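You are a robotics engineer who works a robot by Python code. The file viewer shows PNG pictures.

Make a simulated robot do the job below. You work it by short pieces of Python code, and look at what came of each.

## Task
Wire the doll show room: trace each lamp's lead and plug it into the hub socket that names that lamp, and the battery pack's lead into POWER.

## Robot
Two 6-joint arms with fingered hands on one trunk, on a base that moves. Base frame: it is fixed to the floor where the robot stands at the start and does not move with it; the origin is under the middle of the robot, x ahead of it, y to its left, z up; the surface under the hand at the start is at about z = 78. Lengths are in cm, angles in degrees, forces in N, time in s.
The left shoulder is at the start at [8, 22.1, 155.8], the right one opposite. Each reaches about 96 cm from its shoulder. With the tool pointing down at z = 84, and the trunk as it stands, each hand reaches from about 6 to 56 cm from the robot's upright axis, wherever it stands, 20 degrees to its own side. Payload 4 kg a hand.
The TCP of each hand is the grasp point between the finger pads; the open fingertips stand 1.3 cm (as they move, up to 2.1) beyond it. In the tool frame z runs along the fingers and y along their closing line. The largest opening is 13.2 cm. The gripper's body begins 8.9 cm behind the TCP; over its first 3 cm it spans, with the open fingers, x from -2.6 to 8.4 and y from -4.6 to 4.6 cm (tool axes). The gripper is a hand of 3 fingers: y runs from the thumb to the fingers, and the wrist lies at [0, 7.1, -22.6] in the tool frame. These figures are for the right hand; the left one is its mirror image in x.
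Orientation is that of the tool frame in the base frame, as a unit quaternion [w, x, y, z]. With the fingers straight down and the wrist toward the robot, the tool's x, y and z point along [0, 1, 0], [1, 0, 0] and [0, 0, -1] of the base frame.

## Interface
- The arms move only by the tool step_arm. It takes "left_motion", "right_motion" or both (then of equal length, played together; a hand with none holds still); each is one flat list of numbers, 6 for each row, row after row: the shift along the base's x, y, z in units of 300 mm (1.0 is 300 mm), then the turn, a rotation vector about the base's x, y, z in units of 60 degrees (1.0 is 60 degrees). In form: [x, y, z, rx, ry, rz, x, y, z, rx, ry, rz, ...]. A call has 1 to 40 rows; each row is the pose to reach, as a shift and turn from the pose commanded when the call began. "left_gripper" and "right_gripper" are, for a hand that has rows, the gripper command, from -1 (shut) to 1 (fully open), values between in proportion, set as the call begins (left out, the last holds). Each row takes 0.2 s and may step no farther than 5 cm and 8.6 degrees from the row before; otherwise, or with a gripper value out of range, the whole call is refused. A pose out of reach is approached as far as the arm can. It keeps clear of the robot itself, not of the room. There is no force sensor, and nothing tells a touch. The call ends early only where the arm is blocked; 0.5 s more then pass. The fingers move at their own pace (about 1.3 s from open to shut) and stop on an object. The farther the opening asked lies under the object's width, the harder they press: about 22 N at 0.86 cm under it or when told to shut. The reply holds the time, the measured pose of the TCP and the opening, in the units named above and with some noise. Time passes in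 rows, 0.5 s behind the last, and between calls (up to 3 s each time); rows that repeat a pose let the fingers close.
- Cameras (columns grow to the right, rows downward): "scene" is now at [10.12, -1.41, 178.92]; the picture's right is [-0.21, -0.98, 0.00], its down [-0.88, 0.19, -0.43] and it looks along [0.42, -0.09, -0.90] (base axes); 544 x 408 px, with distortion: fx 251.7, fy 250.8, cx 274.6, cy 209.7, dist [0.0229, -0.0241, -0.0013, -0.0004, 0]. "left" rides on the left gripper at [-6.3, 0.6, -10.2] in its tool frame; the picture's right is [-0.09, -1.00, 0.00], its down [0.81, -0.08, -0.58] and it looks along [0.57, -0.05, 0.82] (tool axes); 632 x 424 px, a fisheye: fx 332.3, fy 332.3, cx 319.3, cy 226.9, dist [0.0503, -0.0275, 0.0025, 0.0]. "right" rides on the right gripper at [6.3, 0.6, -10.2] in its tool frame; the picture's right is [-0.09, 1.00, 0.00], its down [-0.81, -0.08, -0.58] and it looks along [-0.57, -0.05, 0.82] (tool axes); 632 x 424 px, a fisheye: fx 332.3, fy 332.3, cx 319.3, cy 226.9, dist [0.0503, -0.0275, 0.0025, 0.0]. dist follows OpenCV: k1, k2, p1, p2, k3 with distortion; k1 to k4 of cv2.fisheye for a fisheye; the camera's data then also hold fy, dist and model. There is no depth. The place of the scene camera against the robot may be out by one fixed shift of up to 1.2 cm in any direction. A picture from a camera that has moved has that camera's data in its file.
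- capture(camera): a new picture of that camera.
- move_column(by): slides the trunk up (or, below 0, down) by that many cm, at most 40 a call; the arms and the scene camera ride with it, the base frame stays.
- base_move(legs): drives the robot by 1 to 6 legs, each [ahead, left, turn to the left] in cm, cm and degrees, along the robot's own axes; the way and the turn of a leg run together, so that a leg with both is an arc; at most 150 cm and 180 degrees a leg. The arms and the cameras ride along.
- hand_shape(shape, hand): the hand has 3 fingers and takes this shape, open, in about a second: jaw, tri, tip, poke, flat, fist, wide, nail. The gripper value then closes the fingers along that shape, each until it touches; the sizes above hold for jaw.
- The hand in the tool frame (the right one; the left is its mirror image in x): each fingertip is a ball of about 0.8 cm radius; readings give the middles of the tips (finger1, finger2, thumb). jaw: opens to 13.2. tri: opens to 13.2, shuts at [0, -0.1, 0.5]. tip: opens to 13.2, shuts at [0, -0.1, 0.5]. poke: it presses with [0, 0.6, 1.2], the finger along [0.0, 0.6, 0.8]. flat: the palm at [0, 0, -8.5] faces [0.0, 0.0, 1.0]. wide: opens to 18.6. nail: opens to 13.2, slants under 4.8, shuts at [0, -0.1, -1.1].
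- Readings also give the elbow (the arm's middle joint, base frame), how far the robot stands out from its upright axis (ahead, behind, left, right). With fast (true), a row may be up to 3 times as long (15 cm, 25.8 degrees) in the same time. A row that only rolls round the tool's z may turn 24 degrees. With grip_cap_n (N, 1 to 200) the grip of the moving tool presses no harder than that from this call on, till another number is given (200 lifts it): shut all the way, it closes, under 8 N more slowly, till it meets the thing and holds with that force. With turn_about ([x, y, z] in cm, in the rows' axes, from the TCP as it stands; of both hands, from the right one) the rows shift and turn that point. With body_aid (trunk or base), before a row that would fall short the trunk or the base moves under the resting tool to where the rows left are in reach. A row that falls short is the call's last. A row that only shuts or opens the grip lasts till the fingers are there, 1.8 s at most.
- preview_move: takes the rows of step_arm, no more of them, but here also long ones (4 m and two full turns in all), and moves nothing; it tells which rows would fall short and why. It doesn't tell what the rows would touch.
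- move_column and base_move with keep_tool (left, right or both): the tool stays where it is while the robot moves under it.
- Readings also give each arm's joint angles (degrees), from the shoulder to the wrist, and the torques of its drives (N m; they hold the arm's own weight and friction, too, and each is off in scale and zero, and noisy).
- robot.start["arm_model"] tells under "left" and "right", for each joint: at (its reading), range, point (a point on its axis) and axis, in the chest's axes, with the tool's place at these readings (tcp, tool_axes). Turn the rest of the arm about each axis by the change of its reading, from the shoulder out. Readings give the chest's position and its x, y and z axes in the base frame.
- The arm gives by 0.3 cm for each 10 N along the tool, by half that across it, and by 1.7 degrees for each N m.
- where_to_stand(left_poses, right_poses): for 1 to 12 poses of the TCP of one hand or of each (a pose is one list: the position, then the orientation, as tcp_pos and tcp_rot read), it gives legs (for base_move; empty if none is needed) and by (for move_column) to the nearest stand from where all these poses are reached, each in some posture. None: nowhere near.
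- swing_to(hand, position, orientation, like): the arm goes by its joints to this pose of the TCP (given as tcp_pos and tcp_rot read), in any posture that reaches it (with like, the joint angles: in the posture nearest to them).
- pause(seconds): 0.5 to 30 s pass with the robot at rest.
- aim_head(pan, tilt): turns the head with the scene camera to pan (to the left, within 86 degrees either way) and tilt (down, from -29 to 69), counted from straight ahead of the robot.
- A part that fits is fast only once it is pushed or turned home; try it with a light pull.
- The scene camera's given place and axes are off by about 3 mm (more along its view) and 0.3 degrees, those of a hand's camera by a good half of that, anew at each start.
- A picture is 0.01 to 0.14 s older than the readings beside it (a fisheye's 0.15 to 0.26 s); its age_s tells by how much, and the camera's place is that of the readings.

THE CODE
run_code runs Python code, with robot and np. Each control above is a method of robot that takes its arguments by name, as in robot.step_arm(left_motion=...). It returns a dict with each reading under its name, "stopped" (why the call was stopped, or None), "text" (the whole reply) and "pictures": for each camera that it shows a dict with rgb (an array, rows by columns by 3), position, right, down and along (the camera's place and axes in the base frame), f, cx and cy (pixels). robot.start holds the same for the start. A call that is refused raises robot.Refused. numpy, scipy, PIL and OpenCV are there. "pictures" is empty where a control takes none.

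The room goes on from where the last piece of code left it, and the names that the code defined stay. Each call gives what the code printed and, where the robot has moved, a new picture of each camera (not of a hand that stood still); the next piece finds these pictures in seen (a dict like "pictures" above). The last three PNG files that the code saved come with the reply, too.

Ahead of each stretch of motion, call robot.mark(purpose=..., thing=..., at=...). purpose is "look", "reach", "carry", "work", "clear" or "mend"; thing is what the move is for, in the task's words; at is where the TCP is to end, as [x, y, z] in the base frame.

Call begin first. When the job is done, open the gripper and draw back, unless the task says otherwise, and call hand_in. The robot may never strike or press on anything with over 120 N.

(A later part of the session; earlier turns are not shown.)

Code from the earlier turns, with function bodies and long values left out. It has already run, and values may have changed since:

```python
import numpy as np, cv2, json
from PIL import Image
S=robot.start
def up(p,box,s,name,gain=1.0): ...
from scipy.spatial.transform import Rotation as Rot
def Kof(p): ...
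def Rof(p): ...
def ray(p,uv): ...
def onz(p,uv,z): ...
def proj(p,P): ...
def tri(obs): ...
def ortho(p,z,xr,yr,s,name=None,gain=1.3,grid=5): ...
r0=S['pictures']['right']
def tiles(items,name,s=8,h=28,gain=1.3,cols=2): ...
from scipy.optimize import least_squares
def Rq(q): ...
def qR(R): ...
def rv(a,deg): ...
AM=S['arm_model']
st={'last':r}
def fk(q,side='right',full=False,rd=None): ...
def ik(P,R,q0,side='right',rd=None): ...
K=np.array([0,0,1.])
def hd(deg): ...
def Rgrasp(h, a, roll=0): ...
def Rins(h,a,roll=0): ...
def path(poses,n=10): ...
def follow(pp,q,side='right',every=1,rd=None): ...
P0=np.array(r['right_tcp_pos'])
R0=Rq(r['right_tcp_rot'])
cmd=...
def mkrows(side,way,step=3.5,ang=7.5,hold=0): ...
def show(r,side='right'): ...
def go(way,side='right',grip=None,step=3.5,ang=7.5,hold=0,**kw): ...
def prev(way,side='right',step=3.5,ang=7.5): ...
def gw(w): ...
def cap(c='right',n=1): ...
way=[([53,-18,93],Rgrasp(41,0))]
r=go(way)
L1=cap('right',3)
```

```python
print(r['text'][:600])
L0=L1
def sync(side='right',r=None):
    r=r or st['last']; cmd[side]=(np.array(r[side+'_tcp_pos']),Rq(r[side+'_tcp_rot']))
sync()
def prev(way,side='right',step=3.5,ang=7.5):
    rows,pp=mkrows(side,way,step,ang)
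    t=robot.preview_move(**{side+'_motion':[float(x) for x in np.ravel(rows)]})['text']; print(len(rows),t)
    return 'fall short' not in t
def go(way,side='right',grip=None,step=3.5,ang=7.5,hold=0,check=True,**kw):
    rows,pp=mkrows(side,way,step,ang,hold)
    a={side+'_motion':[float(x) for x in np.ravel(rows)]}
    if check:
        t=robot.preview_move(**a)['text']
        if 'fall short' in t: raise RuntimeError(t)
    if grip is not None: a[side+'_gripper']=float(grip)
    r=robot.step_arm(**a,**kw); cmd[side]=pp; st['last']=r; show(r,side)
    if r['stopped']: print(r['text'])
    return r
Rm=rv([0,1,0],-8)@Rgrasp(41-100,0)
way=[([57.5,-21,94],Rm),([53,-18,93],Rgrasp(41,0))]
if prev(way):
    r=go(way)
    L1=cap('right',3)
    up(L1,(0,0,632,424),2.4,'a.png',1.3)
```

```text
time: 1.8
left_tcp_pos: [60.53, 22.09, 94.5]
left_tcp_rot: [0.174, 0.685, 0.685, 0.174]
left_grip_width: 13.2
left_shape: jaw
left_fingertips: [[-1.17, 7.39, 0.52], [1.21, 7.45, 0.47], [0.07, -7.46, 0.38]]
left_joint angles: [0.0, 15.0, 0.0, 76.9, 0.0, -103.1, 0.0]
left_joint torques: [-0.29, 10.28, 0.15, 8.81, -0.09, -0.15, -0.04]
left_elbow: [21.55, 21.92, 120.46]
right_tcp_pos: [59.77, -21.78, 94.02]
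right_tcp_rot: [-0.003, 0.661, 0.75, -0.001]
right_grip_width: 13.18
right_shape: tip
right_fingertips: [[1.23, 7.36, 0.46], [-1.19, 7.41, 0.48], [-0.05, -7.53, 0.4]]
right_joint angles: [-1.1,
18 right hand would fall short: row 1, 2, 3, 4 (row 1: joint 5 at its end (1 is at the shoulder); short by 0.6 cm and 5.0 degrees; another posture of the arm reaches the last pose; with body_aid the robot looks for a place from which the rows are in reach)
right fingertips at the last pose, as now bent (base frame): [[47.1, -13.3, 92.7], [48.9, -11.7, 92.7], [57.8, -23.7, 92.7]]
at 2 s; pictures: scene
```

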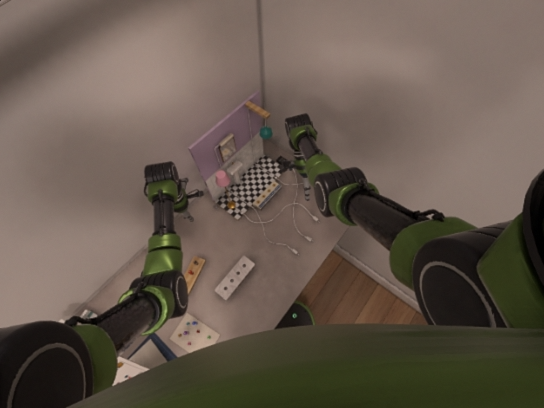

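```python
pc,Rc=cmd['right']
for tilt,yaw,dp in [(-8,8,[-2,0.5,0]),(-12,15,[-3,1,0]),(-7,3,[-2,0.5,0]),(-14,8,[-3,1,0])]:
    way=[(pc+dp,rv([0,1,0],tilt)@rv(K,yaw)@Rc),([53,-18,93],Rgrasp(41,0))]
    print(tilt,yaw); ok=prev(way)
    if ok: break
follow(path([cmd['right']]+way,4),r['right_joint angles'])
```

```text
-8 8
18 right hand would fall short: row 1, 2, 3, 4, 5 (row 1: joint 5 at its end (1 is at the shoulder); short by 1.0 cm and 5.0 degrees; another posture of the arm reaches the last pose; with body_aid the robot looks for a place from which the rows are in reach)
right fingertips at the last pose, as now bent (base frame): [[47.1, -13.3, 92.7], [48.9, -11.7, 92.7], [57.8, -23.7, 92.7]]
-12 15
18 right hand would fall short: row 1, 2, 3, 4, 5, 6 (row 1: joint 5 at its end (1 is at the shoulder); short by 1.0 cm and 6.0 degrees; another posture of the arm reaches the last pose; with body_aid the robot looks for a place from which the rows are in reach)
right fingertips at the last pose, as now bent (base frame): [[47.1, -13.3, 92.7], [48.9, -11.7, 92.7], [57.8, -23.7, 92.7]]
-7 3
19 right hand would fall short: row 1, 2, 3, 4, 5, 6 (row 1: joint 5 at its end (1 is at the shoulder); short by 1.0 cm and 3.0 degrees; another posture of the arm reaches the last pose; with body_aid the robot looks for a place from which the rows are in reach)
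right fingertips at the last pose, as now bent (base frame): [[47.1, -13.3, 92.7], [48.9, -11.7, 92.7], [57.8, -23.7, 92.7]]
-14 8
19 right hand would fall short: row 1, 2, 3, 4, 5, 6 (row 1: joint 5 at its end (1 is at the shoulder); short by 1.0 cm and 5.0 degrees; another posture of the arm reaches the last pose; with body_aid the robot looks for a place from which the rows are in reach)
right fingertips at the last pose, as now bent (base frame): [[47.1, -13.3, 92.7], [48.9, -11.7, 92.7], [57.8, -23.7, 92.7]]
[ 59.02 -21.53  94.02] [  -2.   33.    0.   47.   -5. -117.   -8.] 0.0 elbow [ 32. -21. 127.] wrist [ 65. -20. 117.]
[ 58.27 -21.28  94.02] [  -2.   28.    0.   56.   -7. -117.  -10.] 0.0 elbow [ 29. -21. 125.] wrist [ 63. -20. 117.]
[ 57.52 -21.03  94.02] [  -3.   24.    0.   63.   -8. -116.  -11.] 0.0 elbow [ 26. -21. 123.] wrist [ 60. -19. 117.]
[ 56.77 -20.78  94.02] [  -4.   19.    0.   70.   -9. -115.  -12.] 0.0 elbow [ 24. -21. 122.] wrist [ 58. -19. 118.]
[ 55.83 -20.09  93.77] [  -7.   17.    0.   72.  -23. -110.  -40.] 0.0 elbow [ 23. -20. 121.] wrist [ 57. -16. 117.]
[ 54.89 -19.39  93.51] [ -10.   14.    0.   76.  -33. -101.  -65.] 0.0 elbow [ 21. -20. 120.] wrist [ 54. -14. 117.]
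[ 53.94 -18.7   93.25] [-12.  10.   0.  81. -38. -88. -88.] 0.0 elbow [ 18. -20. 119.] wrist [ 51. -13. 116.]
[ 53. -18.  93.] [ -13.    5.    0.   86.  -36.  -73. -113.] 0.0 elbow [ 15. -20. 119.] wrist [ 48. -13. 116.]
at 2 s; pictures: scene
```

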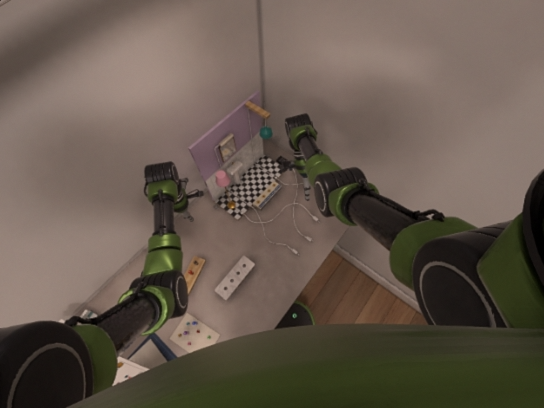

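```python
def jway(P,R,side='right',n=None,q0=None,frm=None):
    q0=np.array(st['last'][side+'_joint angles']) if q0 is None else q0
    pc,Rc=frm or cmd[side]
    q1=q0
    for p_,R_ in path([(pc,Rc),(P,R)],8): q1,e=ik(p_,R_,q1,side)
    pf,Rf=fk(q0,side); dp=pc-pf; dw=Rot.from_matrix(Rc@Rf.T).as_rotvec()
    for n in range(2,41):
        W=[]
        for t in np.linspace(0,1,n+1)[1:]:
            p_,R_=fk(q0+(q1-q0)*t,side); W.append((p_+dp*(1-t),Rot.from_rotvec(dw*(1-t)).as_matrix()@R_))
        W[-1]=(np.array(P,float),R)
        A=[(pc,Rc)]+W
        if all(np.linalg.norm(a[0]-b[0])<3.4 and np.degrees(Rot.from_matrix(a[1]@b[1].T).magnitude())<7.4 for a,b in zip(A[:-1],A[1:])): break
    return W
way=jway([53,-18,93],Rgrasp(41,0))
print(np.array([w[0] for w in way]))
if prev(way):
    r=go(way)
    L1=cap('right',3)
    up(L1,(0,0,632,424),2.4,'a.png',1.3)
```

```text
[[ 60.14 -21.03  93.38]
 [ 60.4  -20.29  92.83]
 [ 60.55 -19.56  92.37]
 [ 60.58 -18.87  91.99]
 [ 60.51 -18.22  91.68]
 [ 60.33 -17.62  91.44]
 [ 60.04 -17.08  91.25]
 [ 59.67 -16.62  91.1 ]
 [ 59.2  -16.24  91.01]
 [ 58.67 -15.95  90.95]
 [ 58.08 -15.76  90.94]
 [ 57.44 -15.68  90.98]
 [ 56.78 -15.7   91.06]
 [ 56.1  -15.83  91.2 ]
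 [ 55.43 -16.07  91.4 ]
 [ 54.77 -16.41  91.67]
 [ 54.13 -16.86  92.02]
 [ 53.54 -17.39  92.46]
 [ 53.   -18.    93.  ]]
19 every row is in reach
right fingertips at the last pose, as now bent (base frame): [[47.1, -13.3, 92.7], [48.9, -11.7, 92.7], [57.8, -23.7, 92.7]]
t 6.8 stopped None tcp [ 52.85 -18.1   93.25] err [-0.15 -0.1   0.25] rot err [ 0.03  0.25 -0.04] w 13.18
 tips [[1.23, 7.36, 0.46], [-1.19, 7.41, 0.48], [-0.05, -7.53, 0.4]] q [-13.0, 4.7, 0.0, 87.0, -36.1, -73.9, -113.2] tq [-0.42, 10.33, 0.38, 8.85, -0.34, 0.11, -0.03] chest [0.32, -0.01, 155.81]
at 7 s; pictures: scene, right, a.png
```

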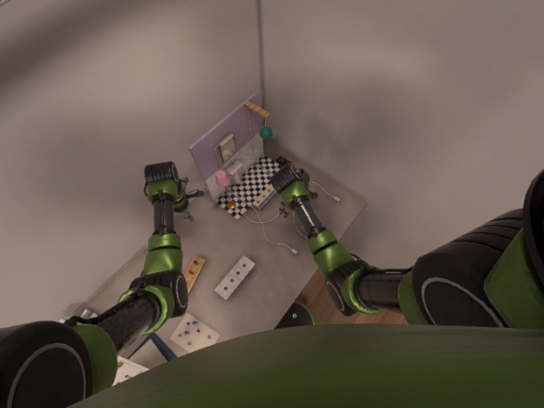

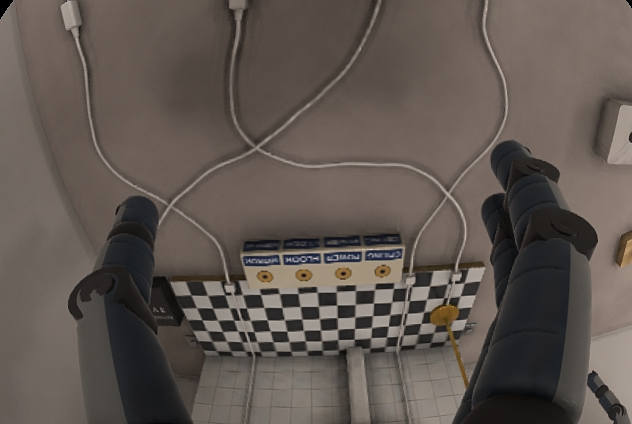

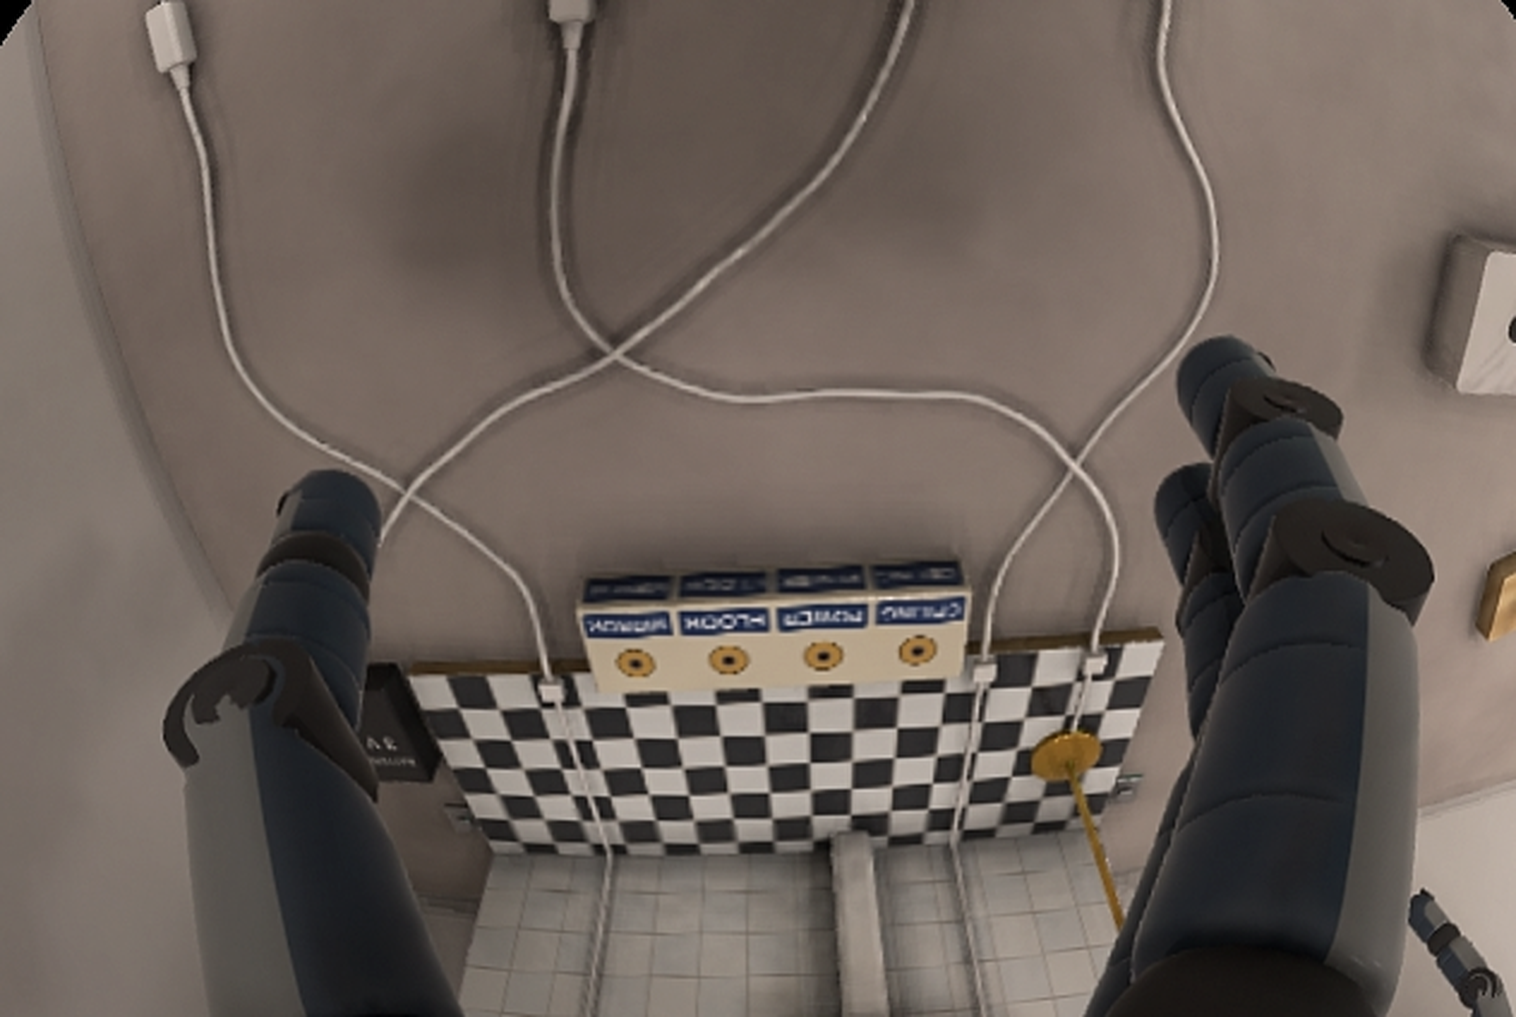

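```python
def zoom(p,c,h=30,s=10,gain=1.3,marks=None,w=None):
    w=w or h
    im=np.pad(p['rgb'],((300,300),(300,300),(0,0))); cx=int(round(c[0])); cy=int(round(c[1]))
    a=np.clip(im[cy+300-h:cy+300+h,cx+300-w:cx+300+w].astype(float)*gain,0,255).astype(np.uint8)
    a=cv2.resize(a,None,fx=s,fy=s,interpolation=cv2.INTER_CUBIC)
    T=lambda uv:(int(round((uv[0]-(cx-w)+.5)*s-.5)),int(round((uv[1]-(cy-h)+.5)*s-.5)))
    for x in range((cx-w)//10*10+10,cx+w,10):
        X=T((x,0))[0]; cv2.line(a,(X,0),(X,8),(255,255,0),1); cv2.putText(a,str(x),(X-14,20),0,.4,(255,255,0),1)
    for y in range((cy-h)//10*10+10,cy+h,10):
        Y=T((0,y))[1]; cv2.line(a,(0,Y),(8,Y),(255,255,0),1); cv2.putText(a,str(y),(10,Y+4),0,.4,(255,255,0),1)
    for m in (marks or []):
        m=np.array(m,float)
        if m.ndim==1: cv2.drawMarker(a,T(m),(255,0,0),cv2.MARKER_CROSS,9,1)
        else: cv2.polylines(a,[np.array([T(x) for x in m])],False,(0,255,0),1,cv2.LINE_AA)
    return a
def sheet(T,name,cols=2):
    T=list(T)
    while len(T)%cols: T.append(T[0]*0)
    Image.fromarray(np.vstack([np.hstack(T[i:i+cols]) for i in range(0,len(T),cols)])).save(name)
sheet([zoom(L1,(322,262),h=35,w=90,s=8)],'a.png',1)
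sheet([zoom(L1,c,h=20,s=10) for c in[(169,205),(256,148),(448,192)]]+[zoom(L0,c,h=20,s=10) for c in[(419,135),(307,79)]]+[zoom(r0,(419,119),h=20,s=10)],'b.png',3)
sheet([zoom(L1,(71,20),s=9),zoom(L0,(283,273),s=9),zoom(L0,(455,20),s=9),zoom(L0,(500,36),s=9)],'c.png',2)
```

```text
at 7 s; pictures: a.png, b.png, c.png
```

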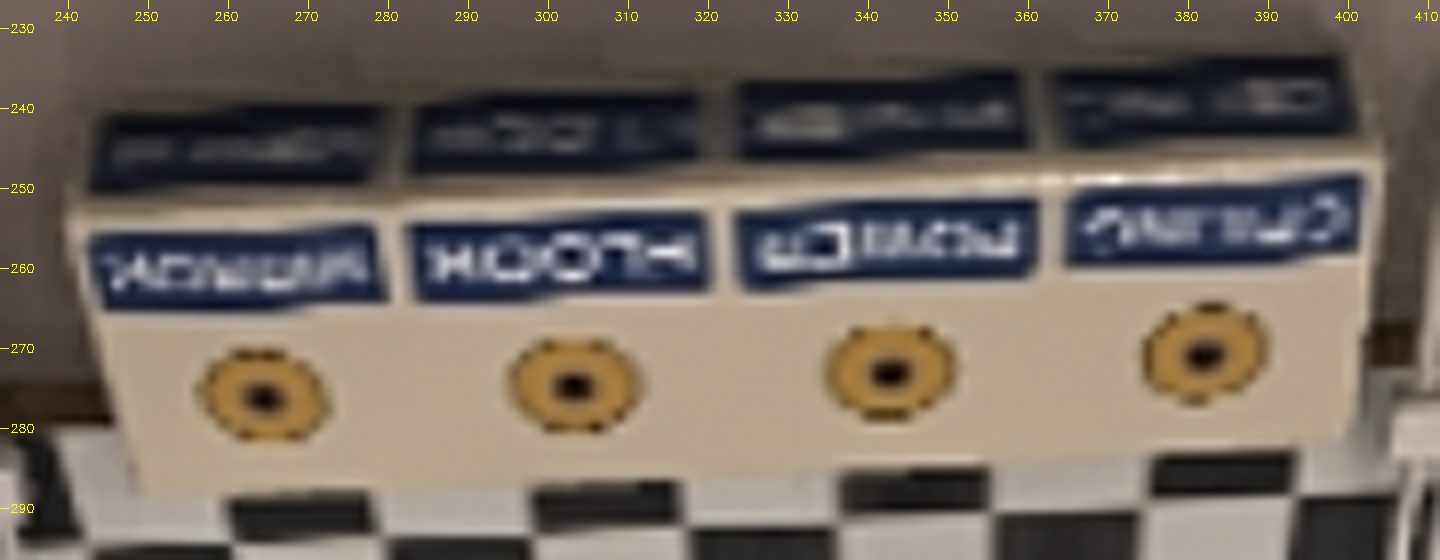

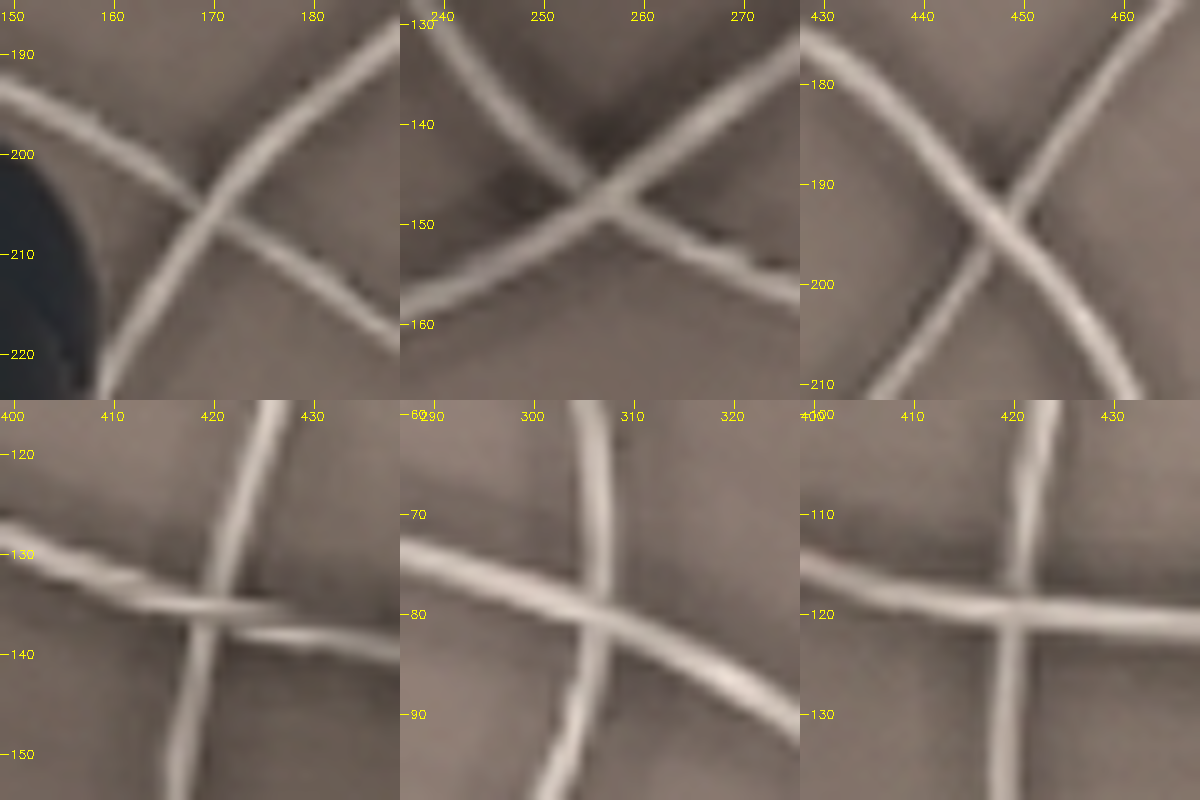

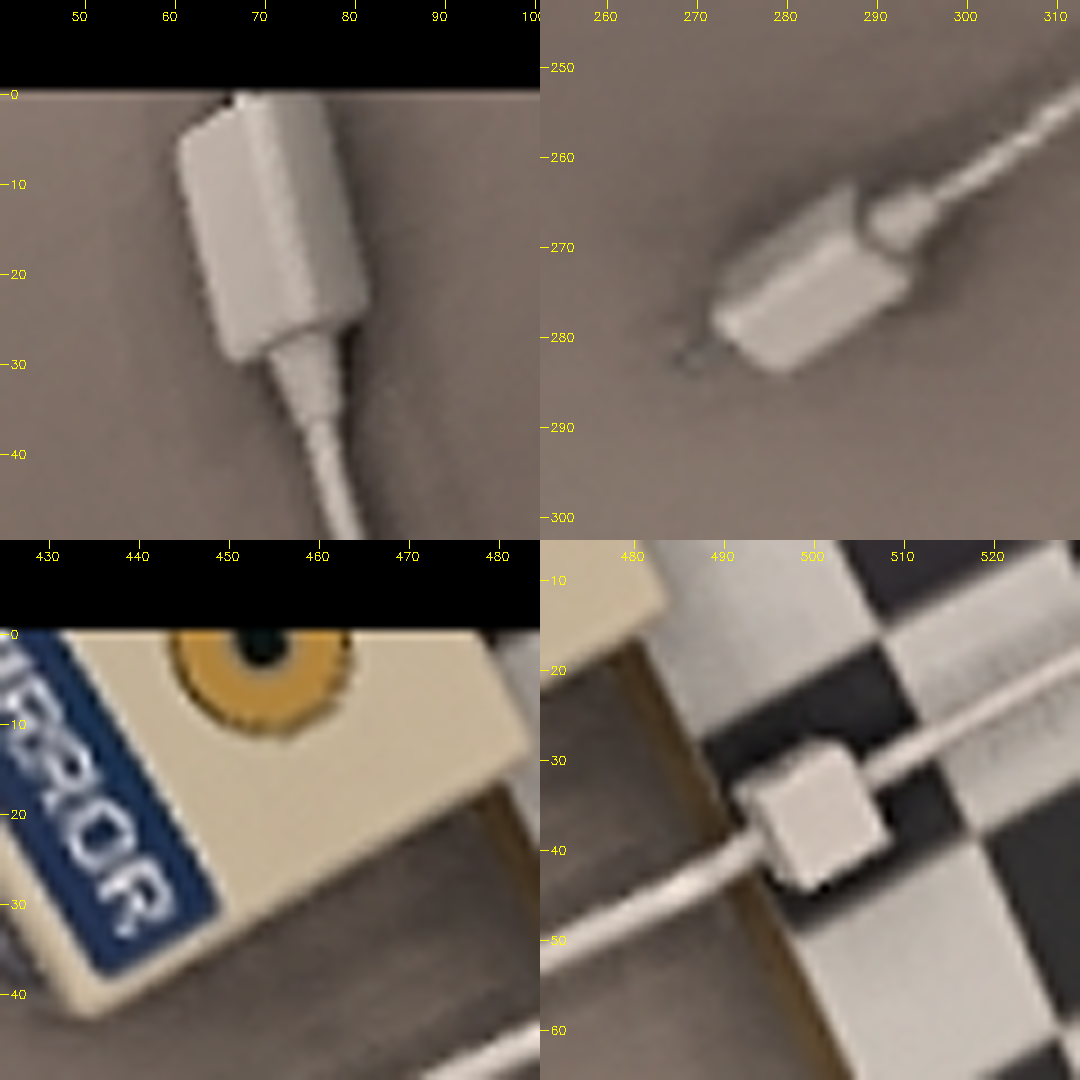

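```python
print('cross A',tri([(L1,(169.7,205.8)),(L0,(419.5,134.8)),(r0,(420,119.8))]))
print('cross B',tri([(L1,(256,147.3)),(L0,(306,80)),(r0,(299.5,78.5))]))
print('mirror socket',tri([(L1,(264.6,276.3)),(L0,(453.5,0.8))]))
print('hub corner front',tri([(L1,(240.5,252.5)),(L0,(434.3,42.3))]))
print('hub corner back',tri([(L1,(248.5,288.5)),(L0,(483.7,12.8))]))
print('P4 top corner',tri([(L1,(66,29.7)),(L0,(293.7,274))]))
print('clip',tri([(L1,(229.5,287.5)),(L0,(500.7,36.2))]))
sk=[(382,271),(342.8,273),(303.4,274.7),(264.6,276.3)]
for z in(80,80.5,81): 
    X=onz(L1,sk,z); print(z,X.round(2).tolist(),np.linalg.norm(np.diff(X,axis=0),axis=1),np.degrees(np.arctan2(*(X[0]-X[3])[[1,0]]))-90)
ortho(L1,78.9,(35,65),(-46,-10),30,'a.png'); ortho(L0,78.9,(30,60),(-46,-10),30,'b.png')
```

```text
cross A (array([ 68.17, -24.24,  78.3 ]), [array([ 1.3, -0.1]), array([0.9, 2.2]), array([-0.5, -0.8])])
cross B (array([ 58.61, -20.21,  78.28]), [array([ 1., -0.]), array([1.3, 1.5]), array([-0.9, -0.5])])
mirror socket (array([ 68.57, -13.15,  80.41]), [array([1.5, 0.1]), array([0.7, 1.9])])
hub corner front (array([ 67.63, -16.37,  80.02]), [array([1.3, 0. ]), array([0.6, 1.5])])
hub corner back (array([ 71.02, -13.58,  80.38]), [array([1.9, 0.1]), array([0.9, 2.5])])
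P4 top corner (array([ 57.6 , -39.32,  79.25]), [array([ 1.4, -0.2]), array([0.3, 1.1])])
clip (array([ 73.27, -14.95,  79.28]), [array([ 1.4, -0. ]), array([0.6, 1.8])])
80 [[61.81, -4.22, 80.0], [64.2, -7.2, 80.0], [66.58, -10.17, 80.0], [69.01, -13.12, 80.0]] [3.81 3.81 3.82] 38.95027440039581
80.5 [[61.52, -4.6, 80.5], [63.85, -7.51, 80.5], [66.18, -10.42, 80.5], [68.55, -13.31, 80.5]] [3.73 3.73 3.74] 38.95027440039587
81 [[61.22, -4.97, 81.0], [63.5, -7.82, 81.0], [65.78, -10.66, 81.0], [68.1, -13.49, 81.0]] [3.65 3.65 3.66] 38.950274400395784
at 7 s; pictures: a.png, b.png
```

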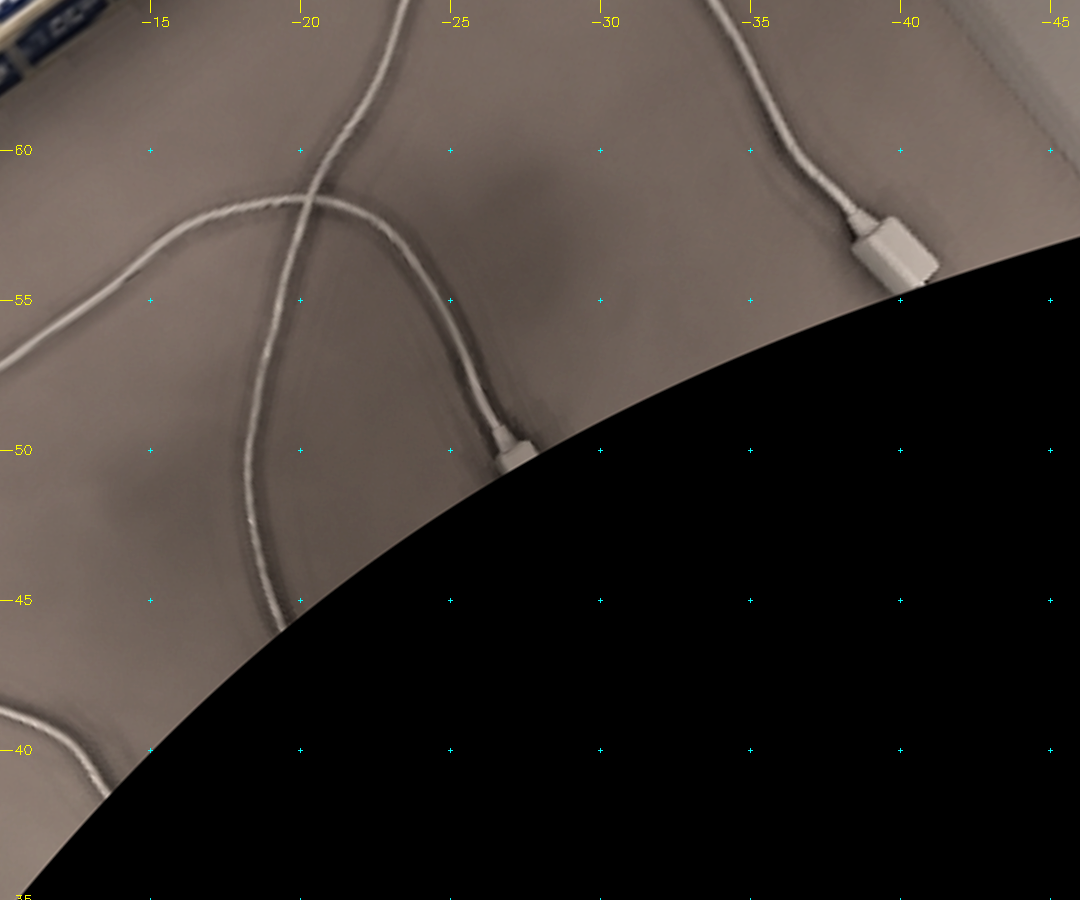

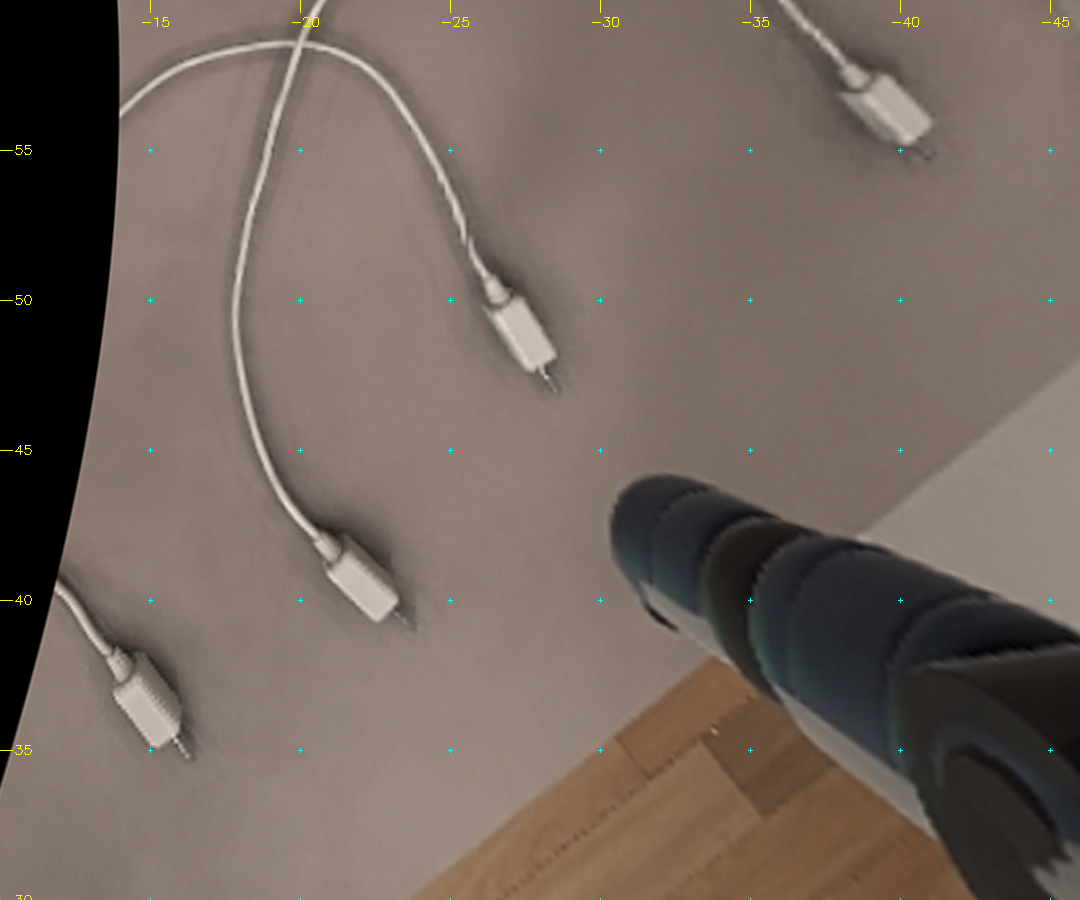

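```python
robot.mark(purpose='reach',thing="battery pack's plug",at=[40.9,-21.9,79.2])
way=[([43.5,-19.7,86.5],Rgrasp(43,30))]
r=go(way,grip=gw(3.2),step=2.0,ang=5)
G0=cap('right',3)
up(G0,(0,0,632,424),2.4,'a.png',1.5)
```

```text
t 8.7 stopped None tcp [ 43.52 -19.75  86.63] err [ 0.02 -0.05  0.13] rot err [ 0.29  0.13 -0.09] w 3.21
 tips [[1.21, 2.26, 0.48], [-1.17, 2.27, 0.5], [-0.04, -2.14, 0.33]] q [-21.4, 9.1, 0.0, 64.9, -47.5, -86.0, -113.8] tq [-0.9, 11.5, 0.22, 6.66, -0.61, -0.44, -0.19] chest [0.34, 0.03, 155.81]
at 9 s; pictures: scene, right, a.png
```

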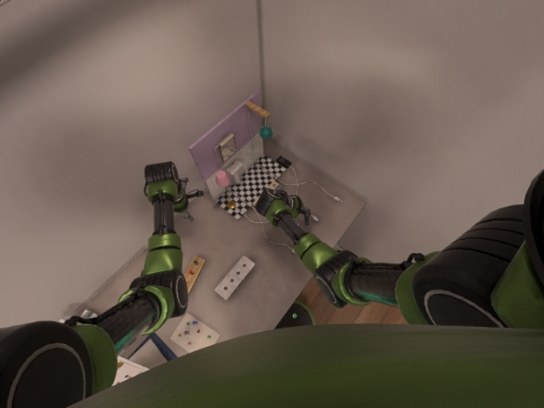

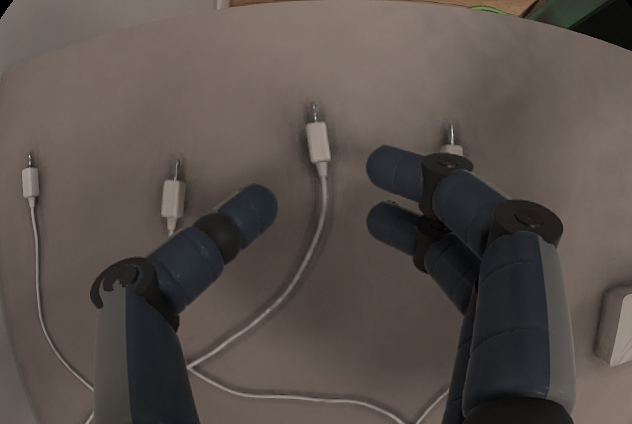

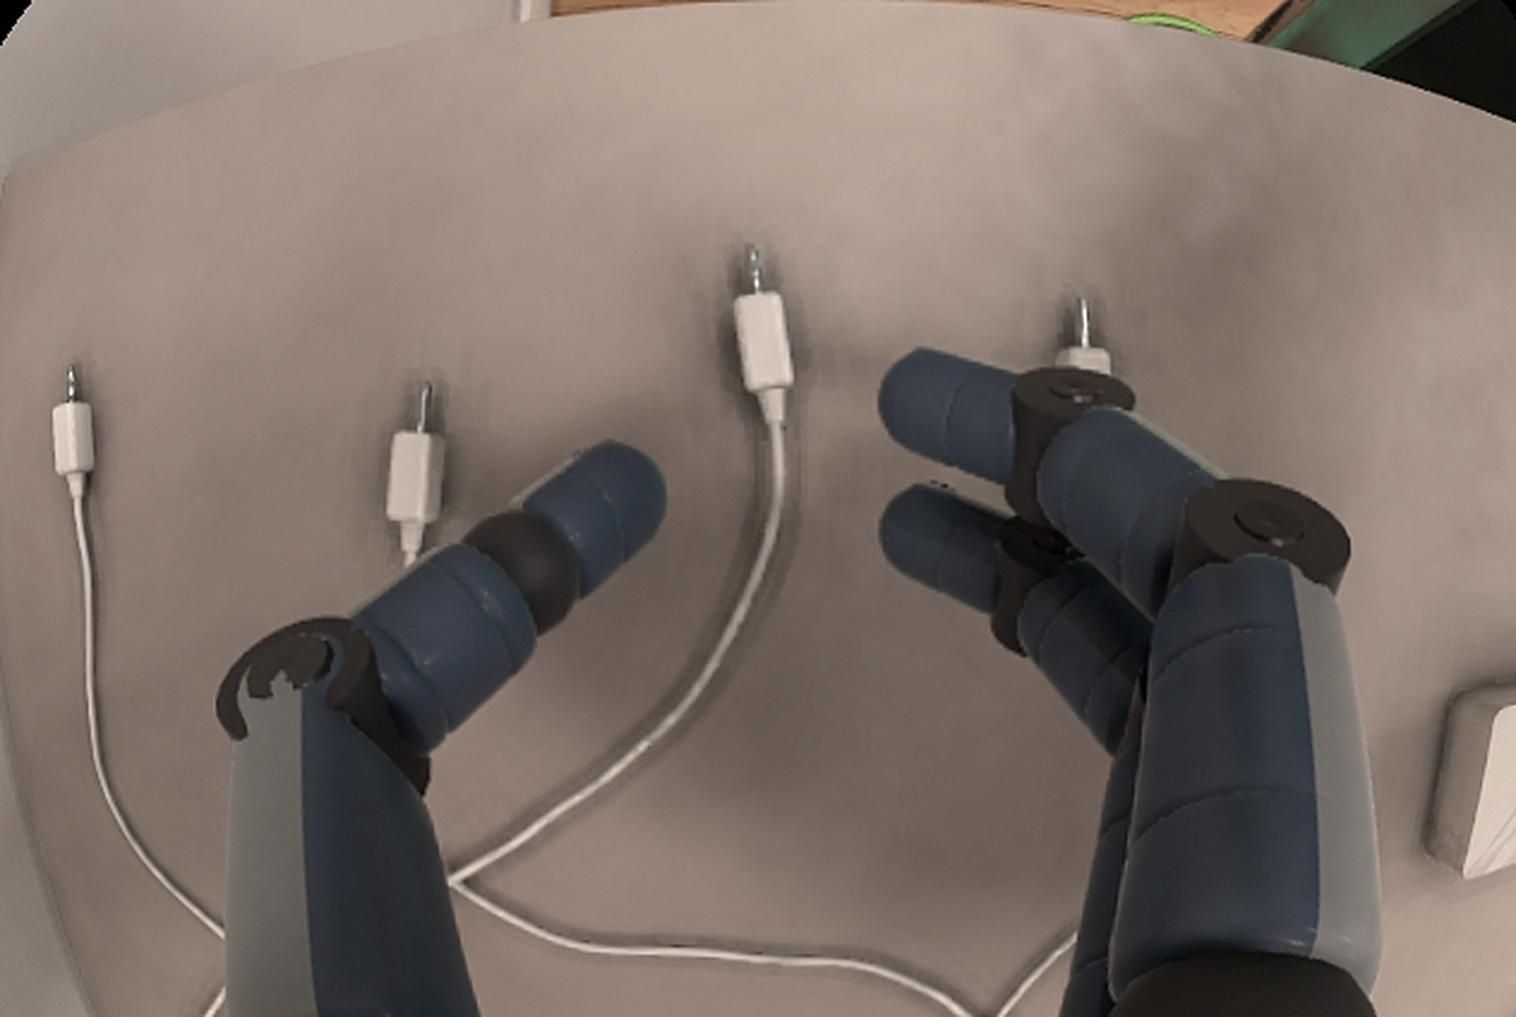

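```python
G0r=r
Pt=np.array(r['right_tcp_pos']);Rt=Rq(r['right_tcp_rot'])
tips=np.array(r['right_fingertips'])@Rt.T+Pt
print(proj(G0,tips))
sheet([zoom(G0,c,h=45,w=30,s=10,gain=1.6) for c in[(318,140),(174,195)]],'a.png',2)
sheet([zoom(G0,(330,215),h=100,w=240,s=3,gain=2.2,marks=list(proj(G0,tips))+[proj(G0,Pt)])],'b.png',1)
sheet([zoom(L0,c,h=28,s=9) for c in[(58,42),(103,113),(195,166)]]+[zoom(G0,c,h=28,s=9) for c in[(452,140),(30,180)]]+[zoom(L1,(238,15),h=28,s=9)],'c.png',3)
```

```text
[[377.7  167.58]
 [377.77 222.16]
 [261.64 208.85]]
at 9 s; pictures: a.png, b.png, c.png
```

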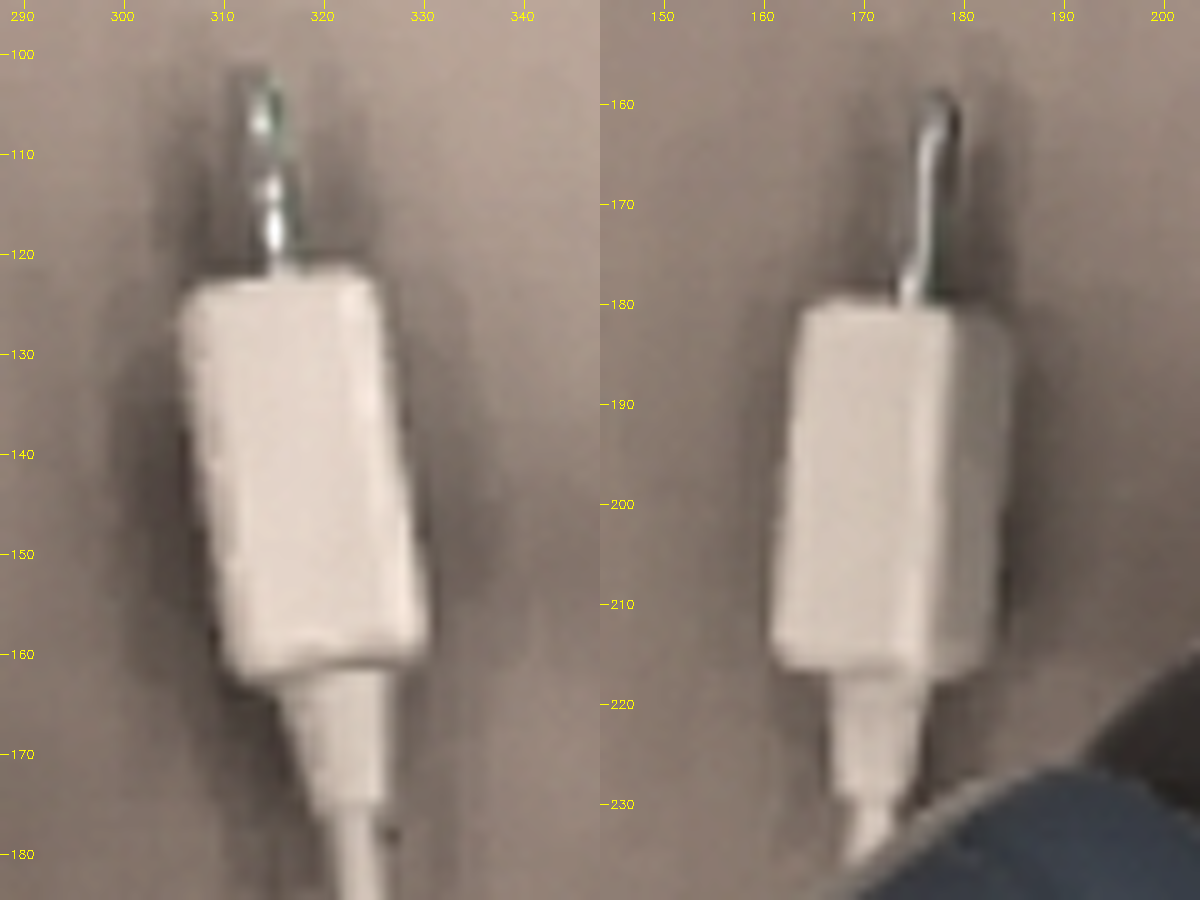

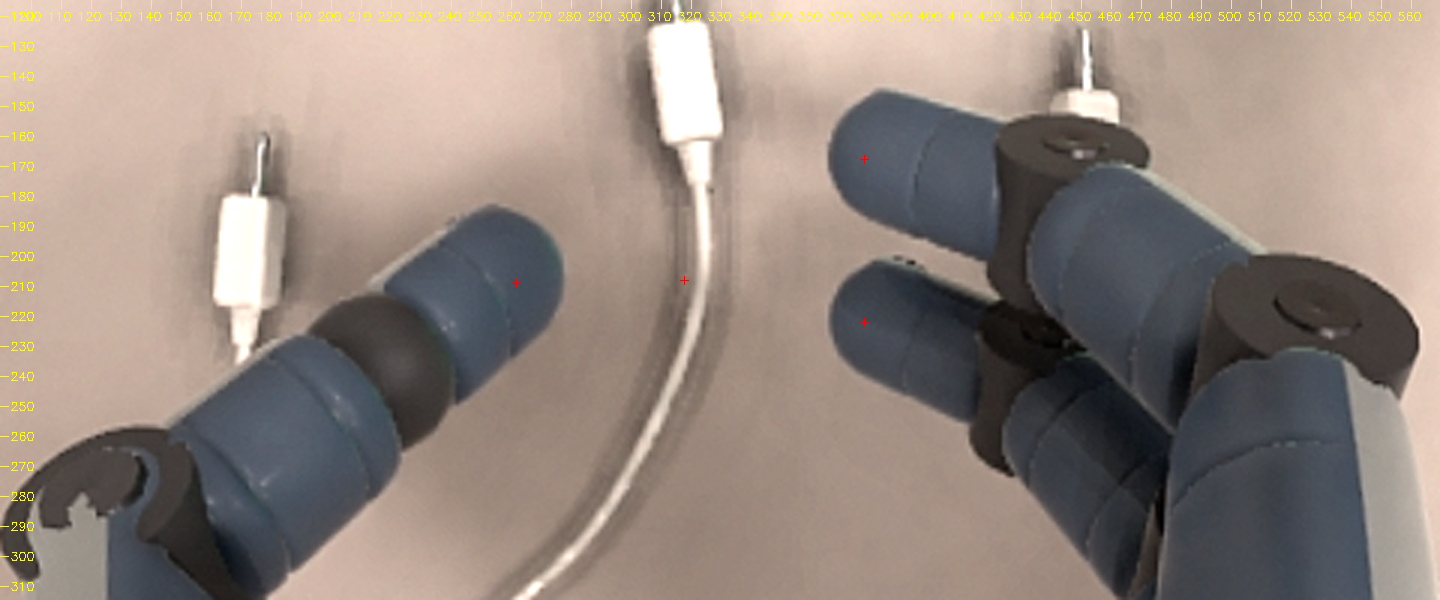

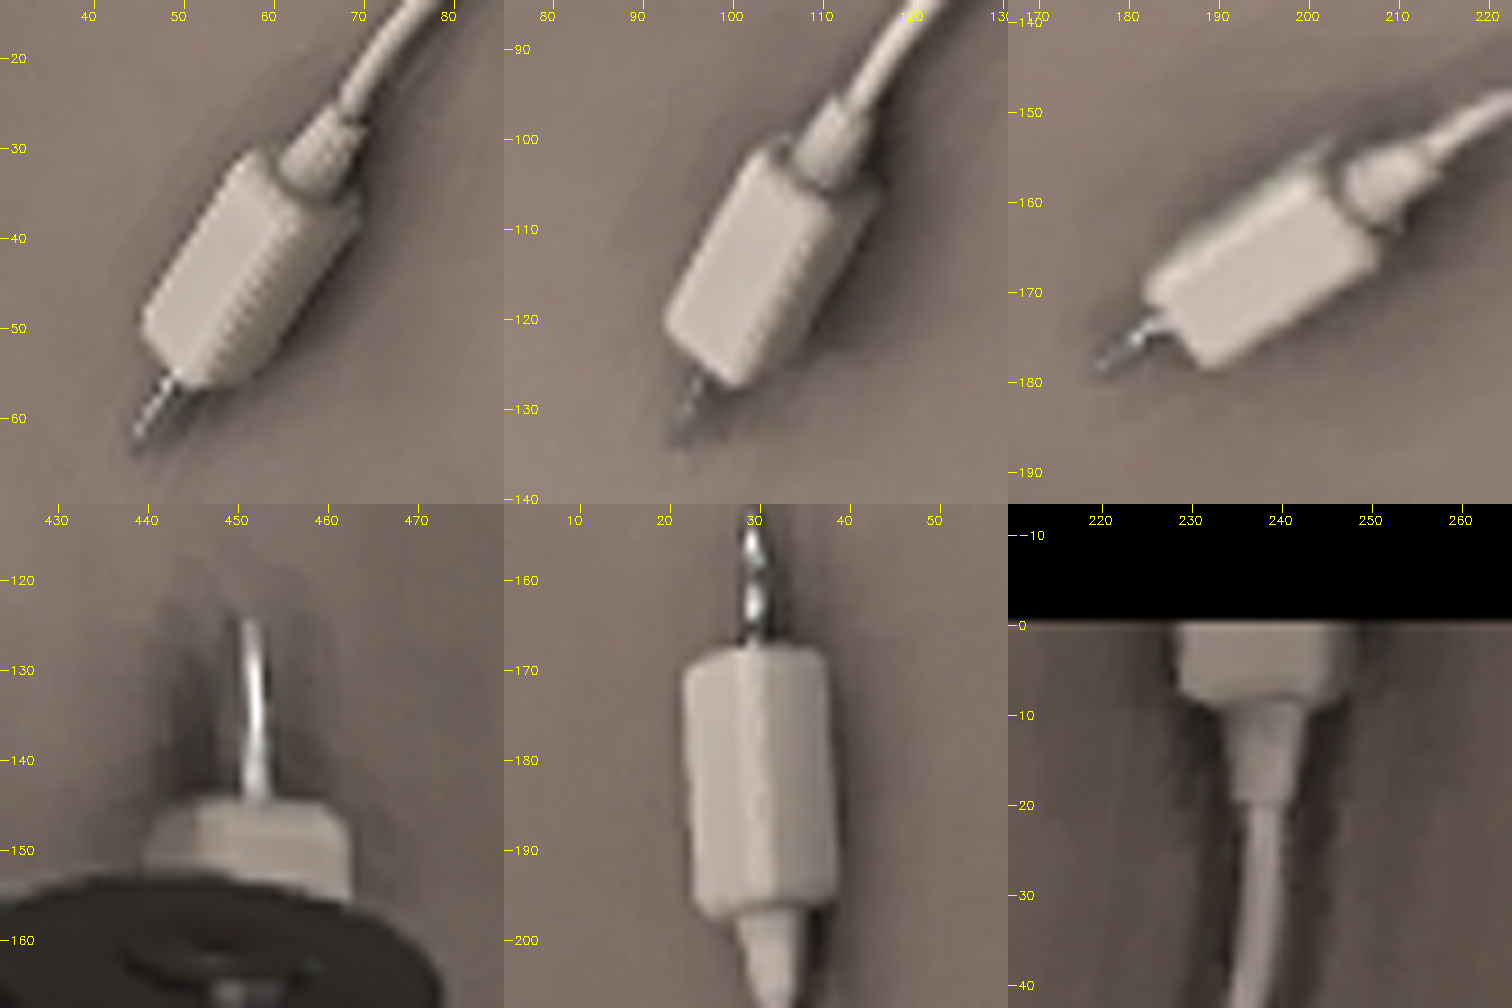

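```python
HE=np.zeros(6)
def corr(p,he=None):
    he=HE if he is None else he
    R=Rof(p); q=dict(p); R2=R@Rot.from_rotvec(np.radians(he[3:])).as_matrix()
    q['position']=np.array(p['position'])+R@he[:3]; q['right'],q['down'],q['along']=R2.T
    return q
tracks={
 'p1tip':[(G0,(451,123.5)),(L0,(44.2,64))],
 'p2tip':[(G0,(314,101.5)),(L0,(93,134))],
 'p2rel':[(G0,(323,175.8)),(L0,(113.2,96.3))],
 'p3tip':[(G0,(177.8,158.3)),(L0,(176.3,179))],
 'p3rel':[(G0,(170.5,229.7)),(L0,(213.5,154.7)),(L1,(238,19.7))],
 'p4rel':[(L0,(295.8,265)),(L1,(76.3,36.7))],
 'xA':[(L1,(169.7,205.8)),(L0,(419.5,134.8))],
 'xB':[(L1,(256,147.3)),(L0,(306,80)),(G0,(188.5,367))],
 'sM':[(L1,(264.6,276.3)),(L0,(453.5,0.8))],
 'clip':[(L1,(229.5,287.5)),(L0,(500.7,36.2))]}
def BA(tracks,verbose=True):
    keys=list(tracks); X0=np.array([tri(tracks[k])[0] for k in keys])
    def f(x):
        res=[]; X=x[6:].reshape(-1,3); C={}
        for k,Xi in zip(keys,X):
            for p,uv in tracks[k]:
                if id(p) not in C: C[id(p)]=corr(p,x[:6])
                res+=list((proj(C[id(p)],Xi)-uv)/0.6)
        return np.r_[res,x[:3]/0.2,x[3:6]/0.2]
    s=least_squares(f,np.r_[np.zeros(6),X0.ravel()],loss='soft_l1')
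    cov=np.linalg.inv(s.jac.T@s.jac)
    if verbose:
        print('he',s.x[:6],'sd',np.sqrt(np.diag(cov))[:6],'rms',np.sqrt(np.mean(s.fun[:-6]**2))*.6)
        for i,k in enumerate(keys): print(k,s.x[6+3*i:9+3*i],np.sqrt(np.diag(cov))[6+3*i:9+3*i],[ (proj(corr(p,s.x[:6]),s.x[6+3*i:9+3*i])-uv).round(1).tolist() for p,uv in tracks[k]])
    return s.x[:6],dict(zip(keys,s.x[6:].reshape(-1,3)))
HE,PTS=BA(tracks)
g=corr(G0); zc=PTS['p2tip'][2]
c4=onz(g,[(306,123.3),(325,121),(330.5,160),(310.3,162.5)],zc+.5); print(c4,np.linalg.norm(c4-np.roll(c4,1,0),axis=1))
print(np.linalg.norm(PTS['p2tip']-PTS['p2rel']),np.linalg.norm(PTS['p3tip']-PTS['p3rel']), np.linalg.norm(c4[:2].mean(0)[:2]-PTS['p2tip'][:2]))
# finger joints in the tool frame
def ontool(p,uv,x,Pt,Rt):
    d=Rt.T@ray(p,uv)[0]; o=Rt.T@(p['position']-Pt); return o+d*(x-o[0])/d[0]
for n,uv,x in[('f1 tip end',(365.5,167),1.2),('f1 ball',(385,167.5),1.2),('f1 DIP',(449,163),2.1),('f1 DIP edge',(472,166),2.1),('f1 PIP',(529,218),2.25),('f1 PIP edge',(562,228),2.25),('th end',(278,205),0),('th ball',(255,206),0),('th DIP',(215,237),0),('th PIP',(122,276),1.1)]:
    print(n,ontool(g,uv,x,Pt,Rt))
```

```text
he [0.02 0.05 0.24 0.02 0.07 0.05] sd [0.09 0.1  0.11 0.16 0.17 0.17] rms 0.24556814598641646
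p1tip [ 34.73 -16.64  78.7 ] [0.2  0.06 0.32] [[-0.0, -0.0], [-0.0, -0.0]]
p2tip [ 39.06 -23.98  78.68] [0.14 0.09 0.31] [[-0.1, -0.1], [-0.1, -0.2]]
p2rel [ 42.29 -20.72  78.87] [0.1  0.05 0.29] [[0.1, 0.1], [0.1, 0.2]]
p3tip [ 46.99 -28.8   78.7 ] [0.05 0.1  0.27] [[0.2, 0.1], [0.0, 0.3]]
p3rel [ 50.88 -26.39  78.84] [0.04 0.06 0.26] [[0.3, -0.2], [-0.2, 0.1], [-0.3, 0.5]]
p4rel [ 57.86 -37.96  79.16] [0.08 0.18 0.29] [[-0.1, -0.3], [-0.3, -0.0]]
xA [ 68.02 -24.13  78.52] [0.14 0.07 0.29] [[0.3, -0.0], [0.1, 0.3]]
xB [ 58.59 -20.15  78.44] [0.05 0.05 0.26] [[0.1, -0.3], [0.0, -0.7], [-0.9, -0.0]]
sM [ 68.45 -13.24  80.55] [0.14 0.1  0.29] [[0.1, 0.0], [0.0, 0.1]]
clip [ 73.08 -15.02  79.46] [0.2  0.1  0.32] [[0.2, -0.0], [0.0, 0.1]]
[[ 40.48 -23.41  79.18]
 [ 39.69 -22.62  79.18]
 [ 41.31 -20.94  79.18]
 [ 42.15 -21.77  79.18]] [2.34 1.12 2.33 1.18]
4.598026712148302 4.57868507553307 1.4163545291933248
f1 tip end [1.2  1.81 0.4 ]
f1 ball [1.2  2.47 0.25]
f1 DIP [ 2.1   4.07 -1.57]
f1 DIP edge [ 2.1   4.7  -1.83]
f1 PIP [ 2.25  4.87 -4.78]
f1 PIP edge [ 2.25  5.5  -5.24]
th end [ 0.   -1.43  0.31]
th ball [ 0.   -2.32  0.38]
th DIP [ 0.   -3.42 -1.42]
th PIP [ 1.1  -5.05 -4.45]
at 9 s; pictures: none, as the robot has not moved
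```

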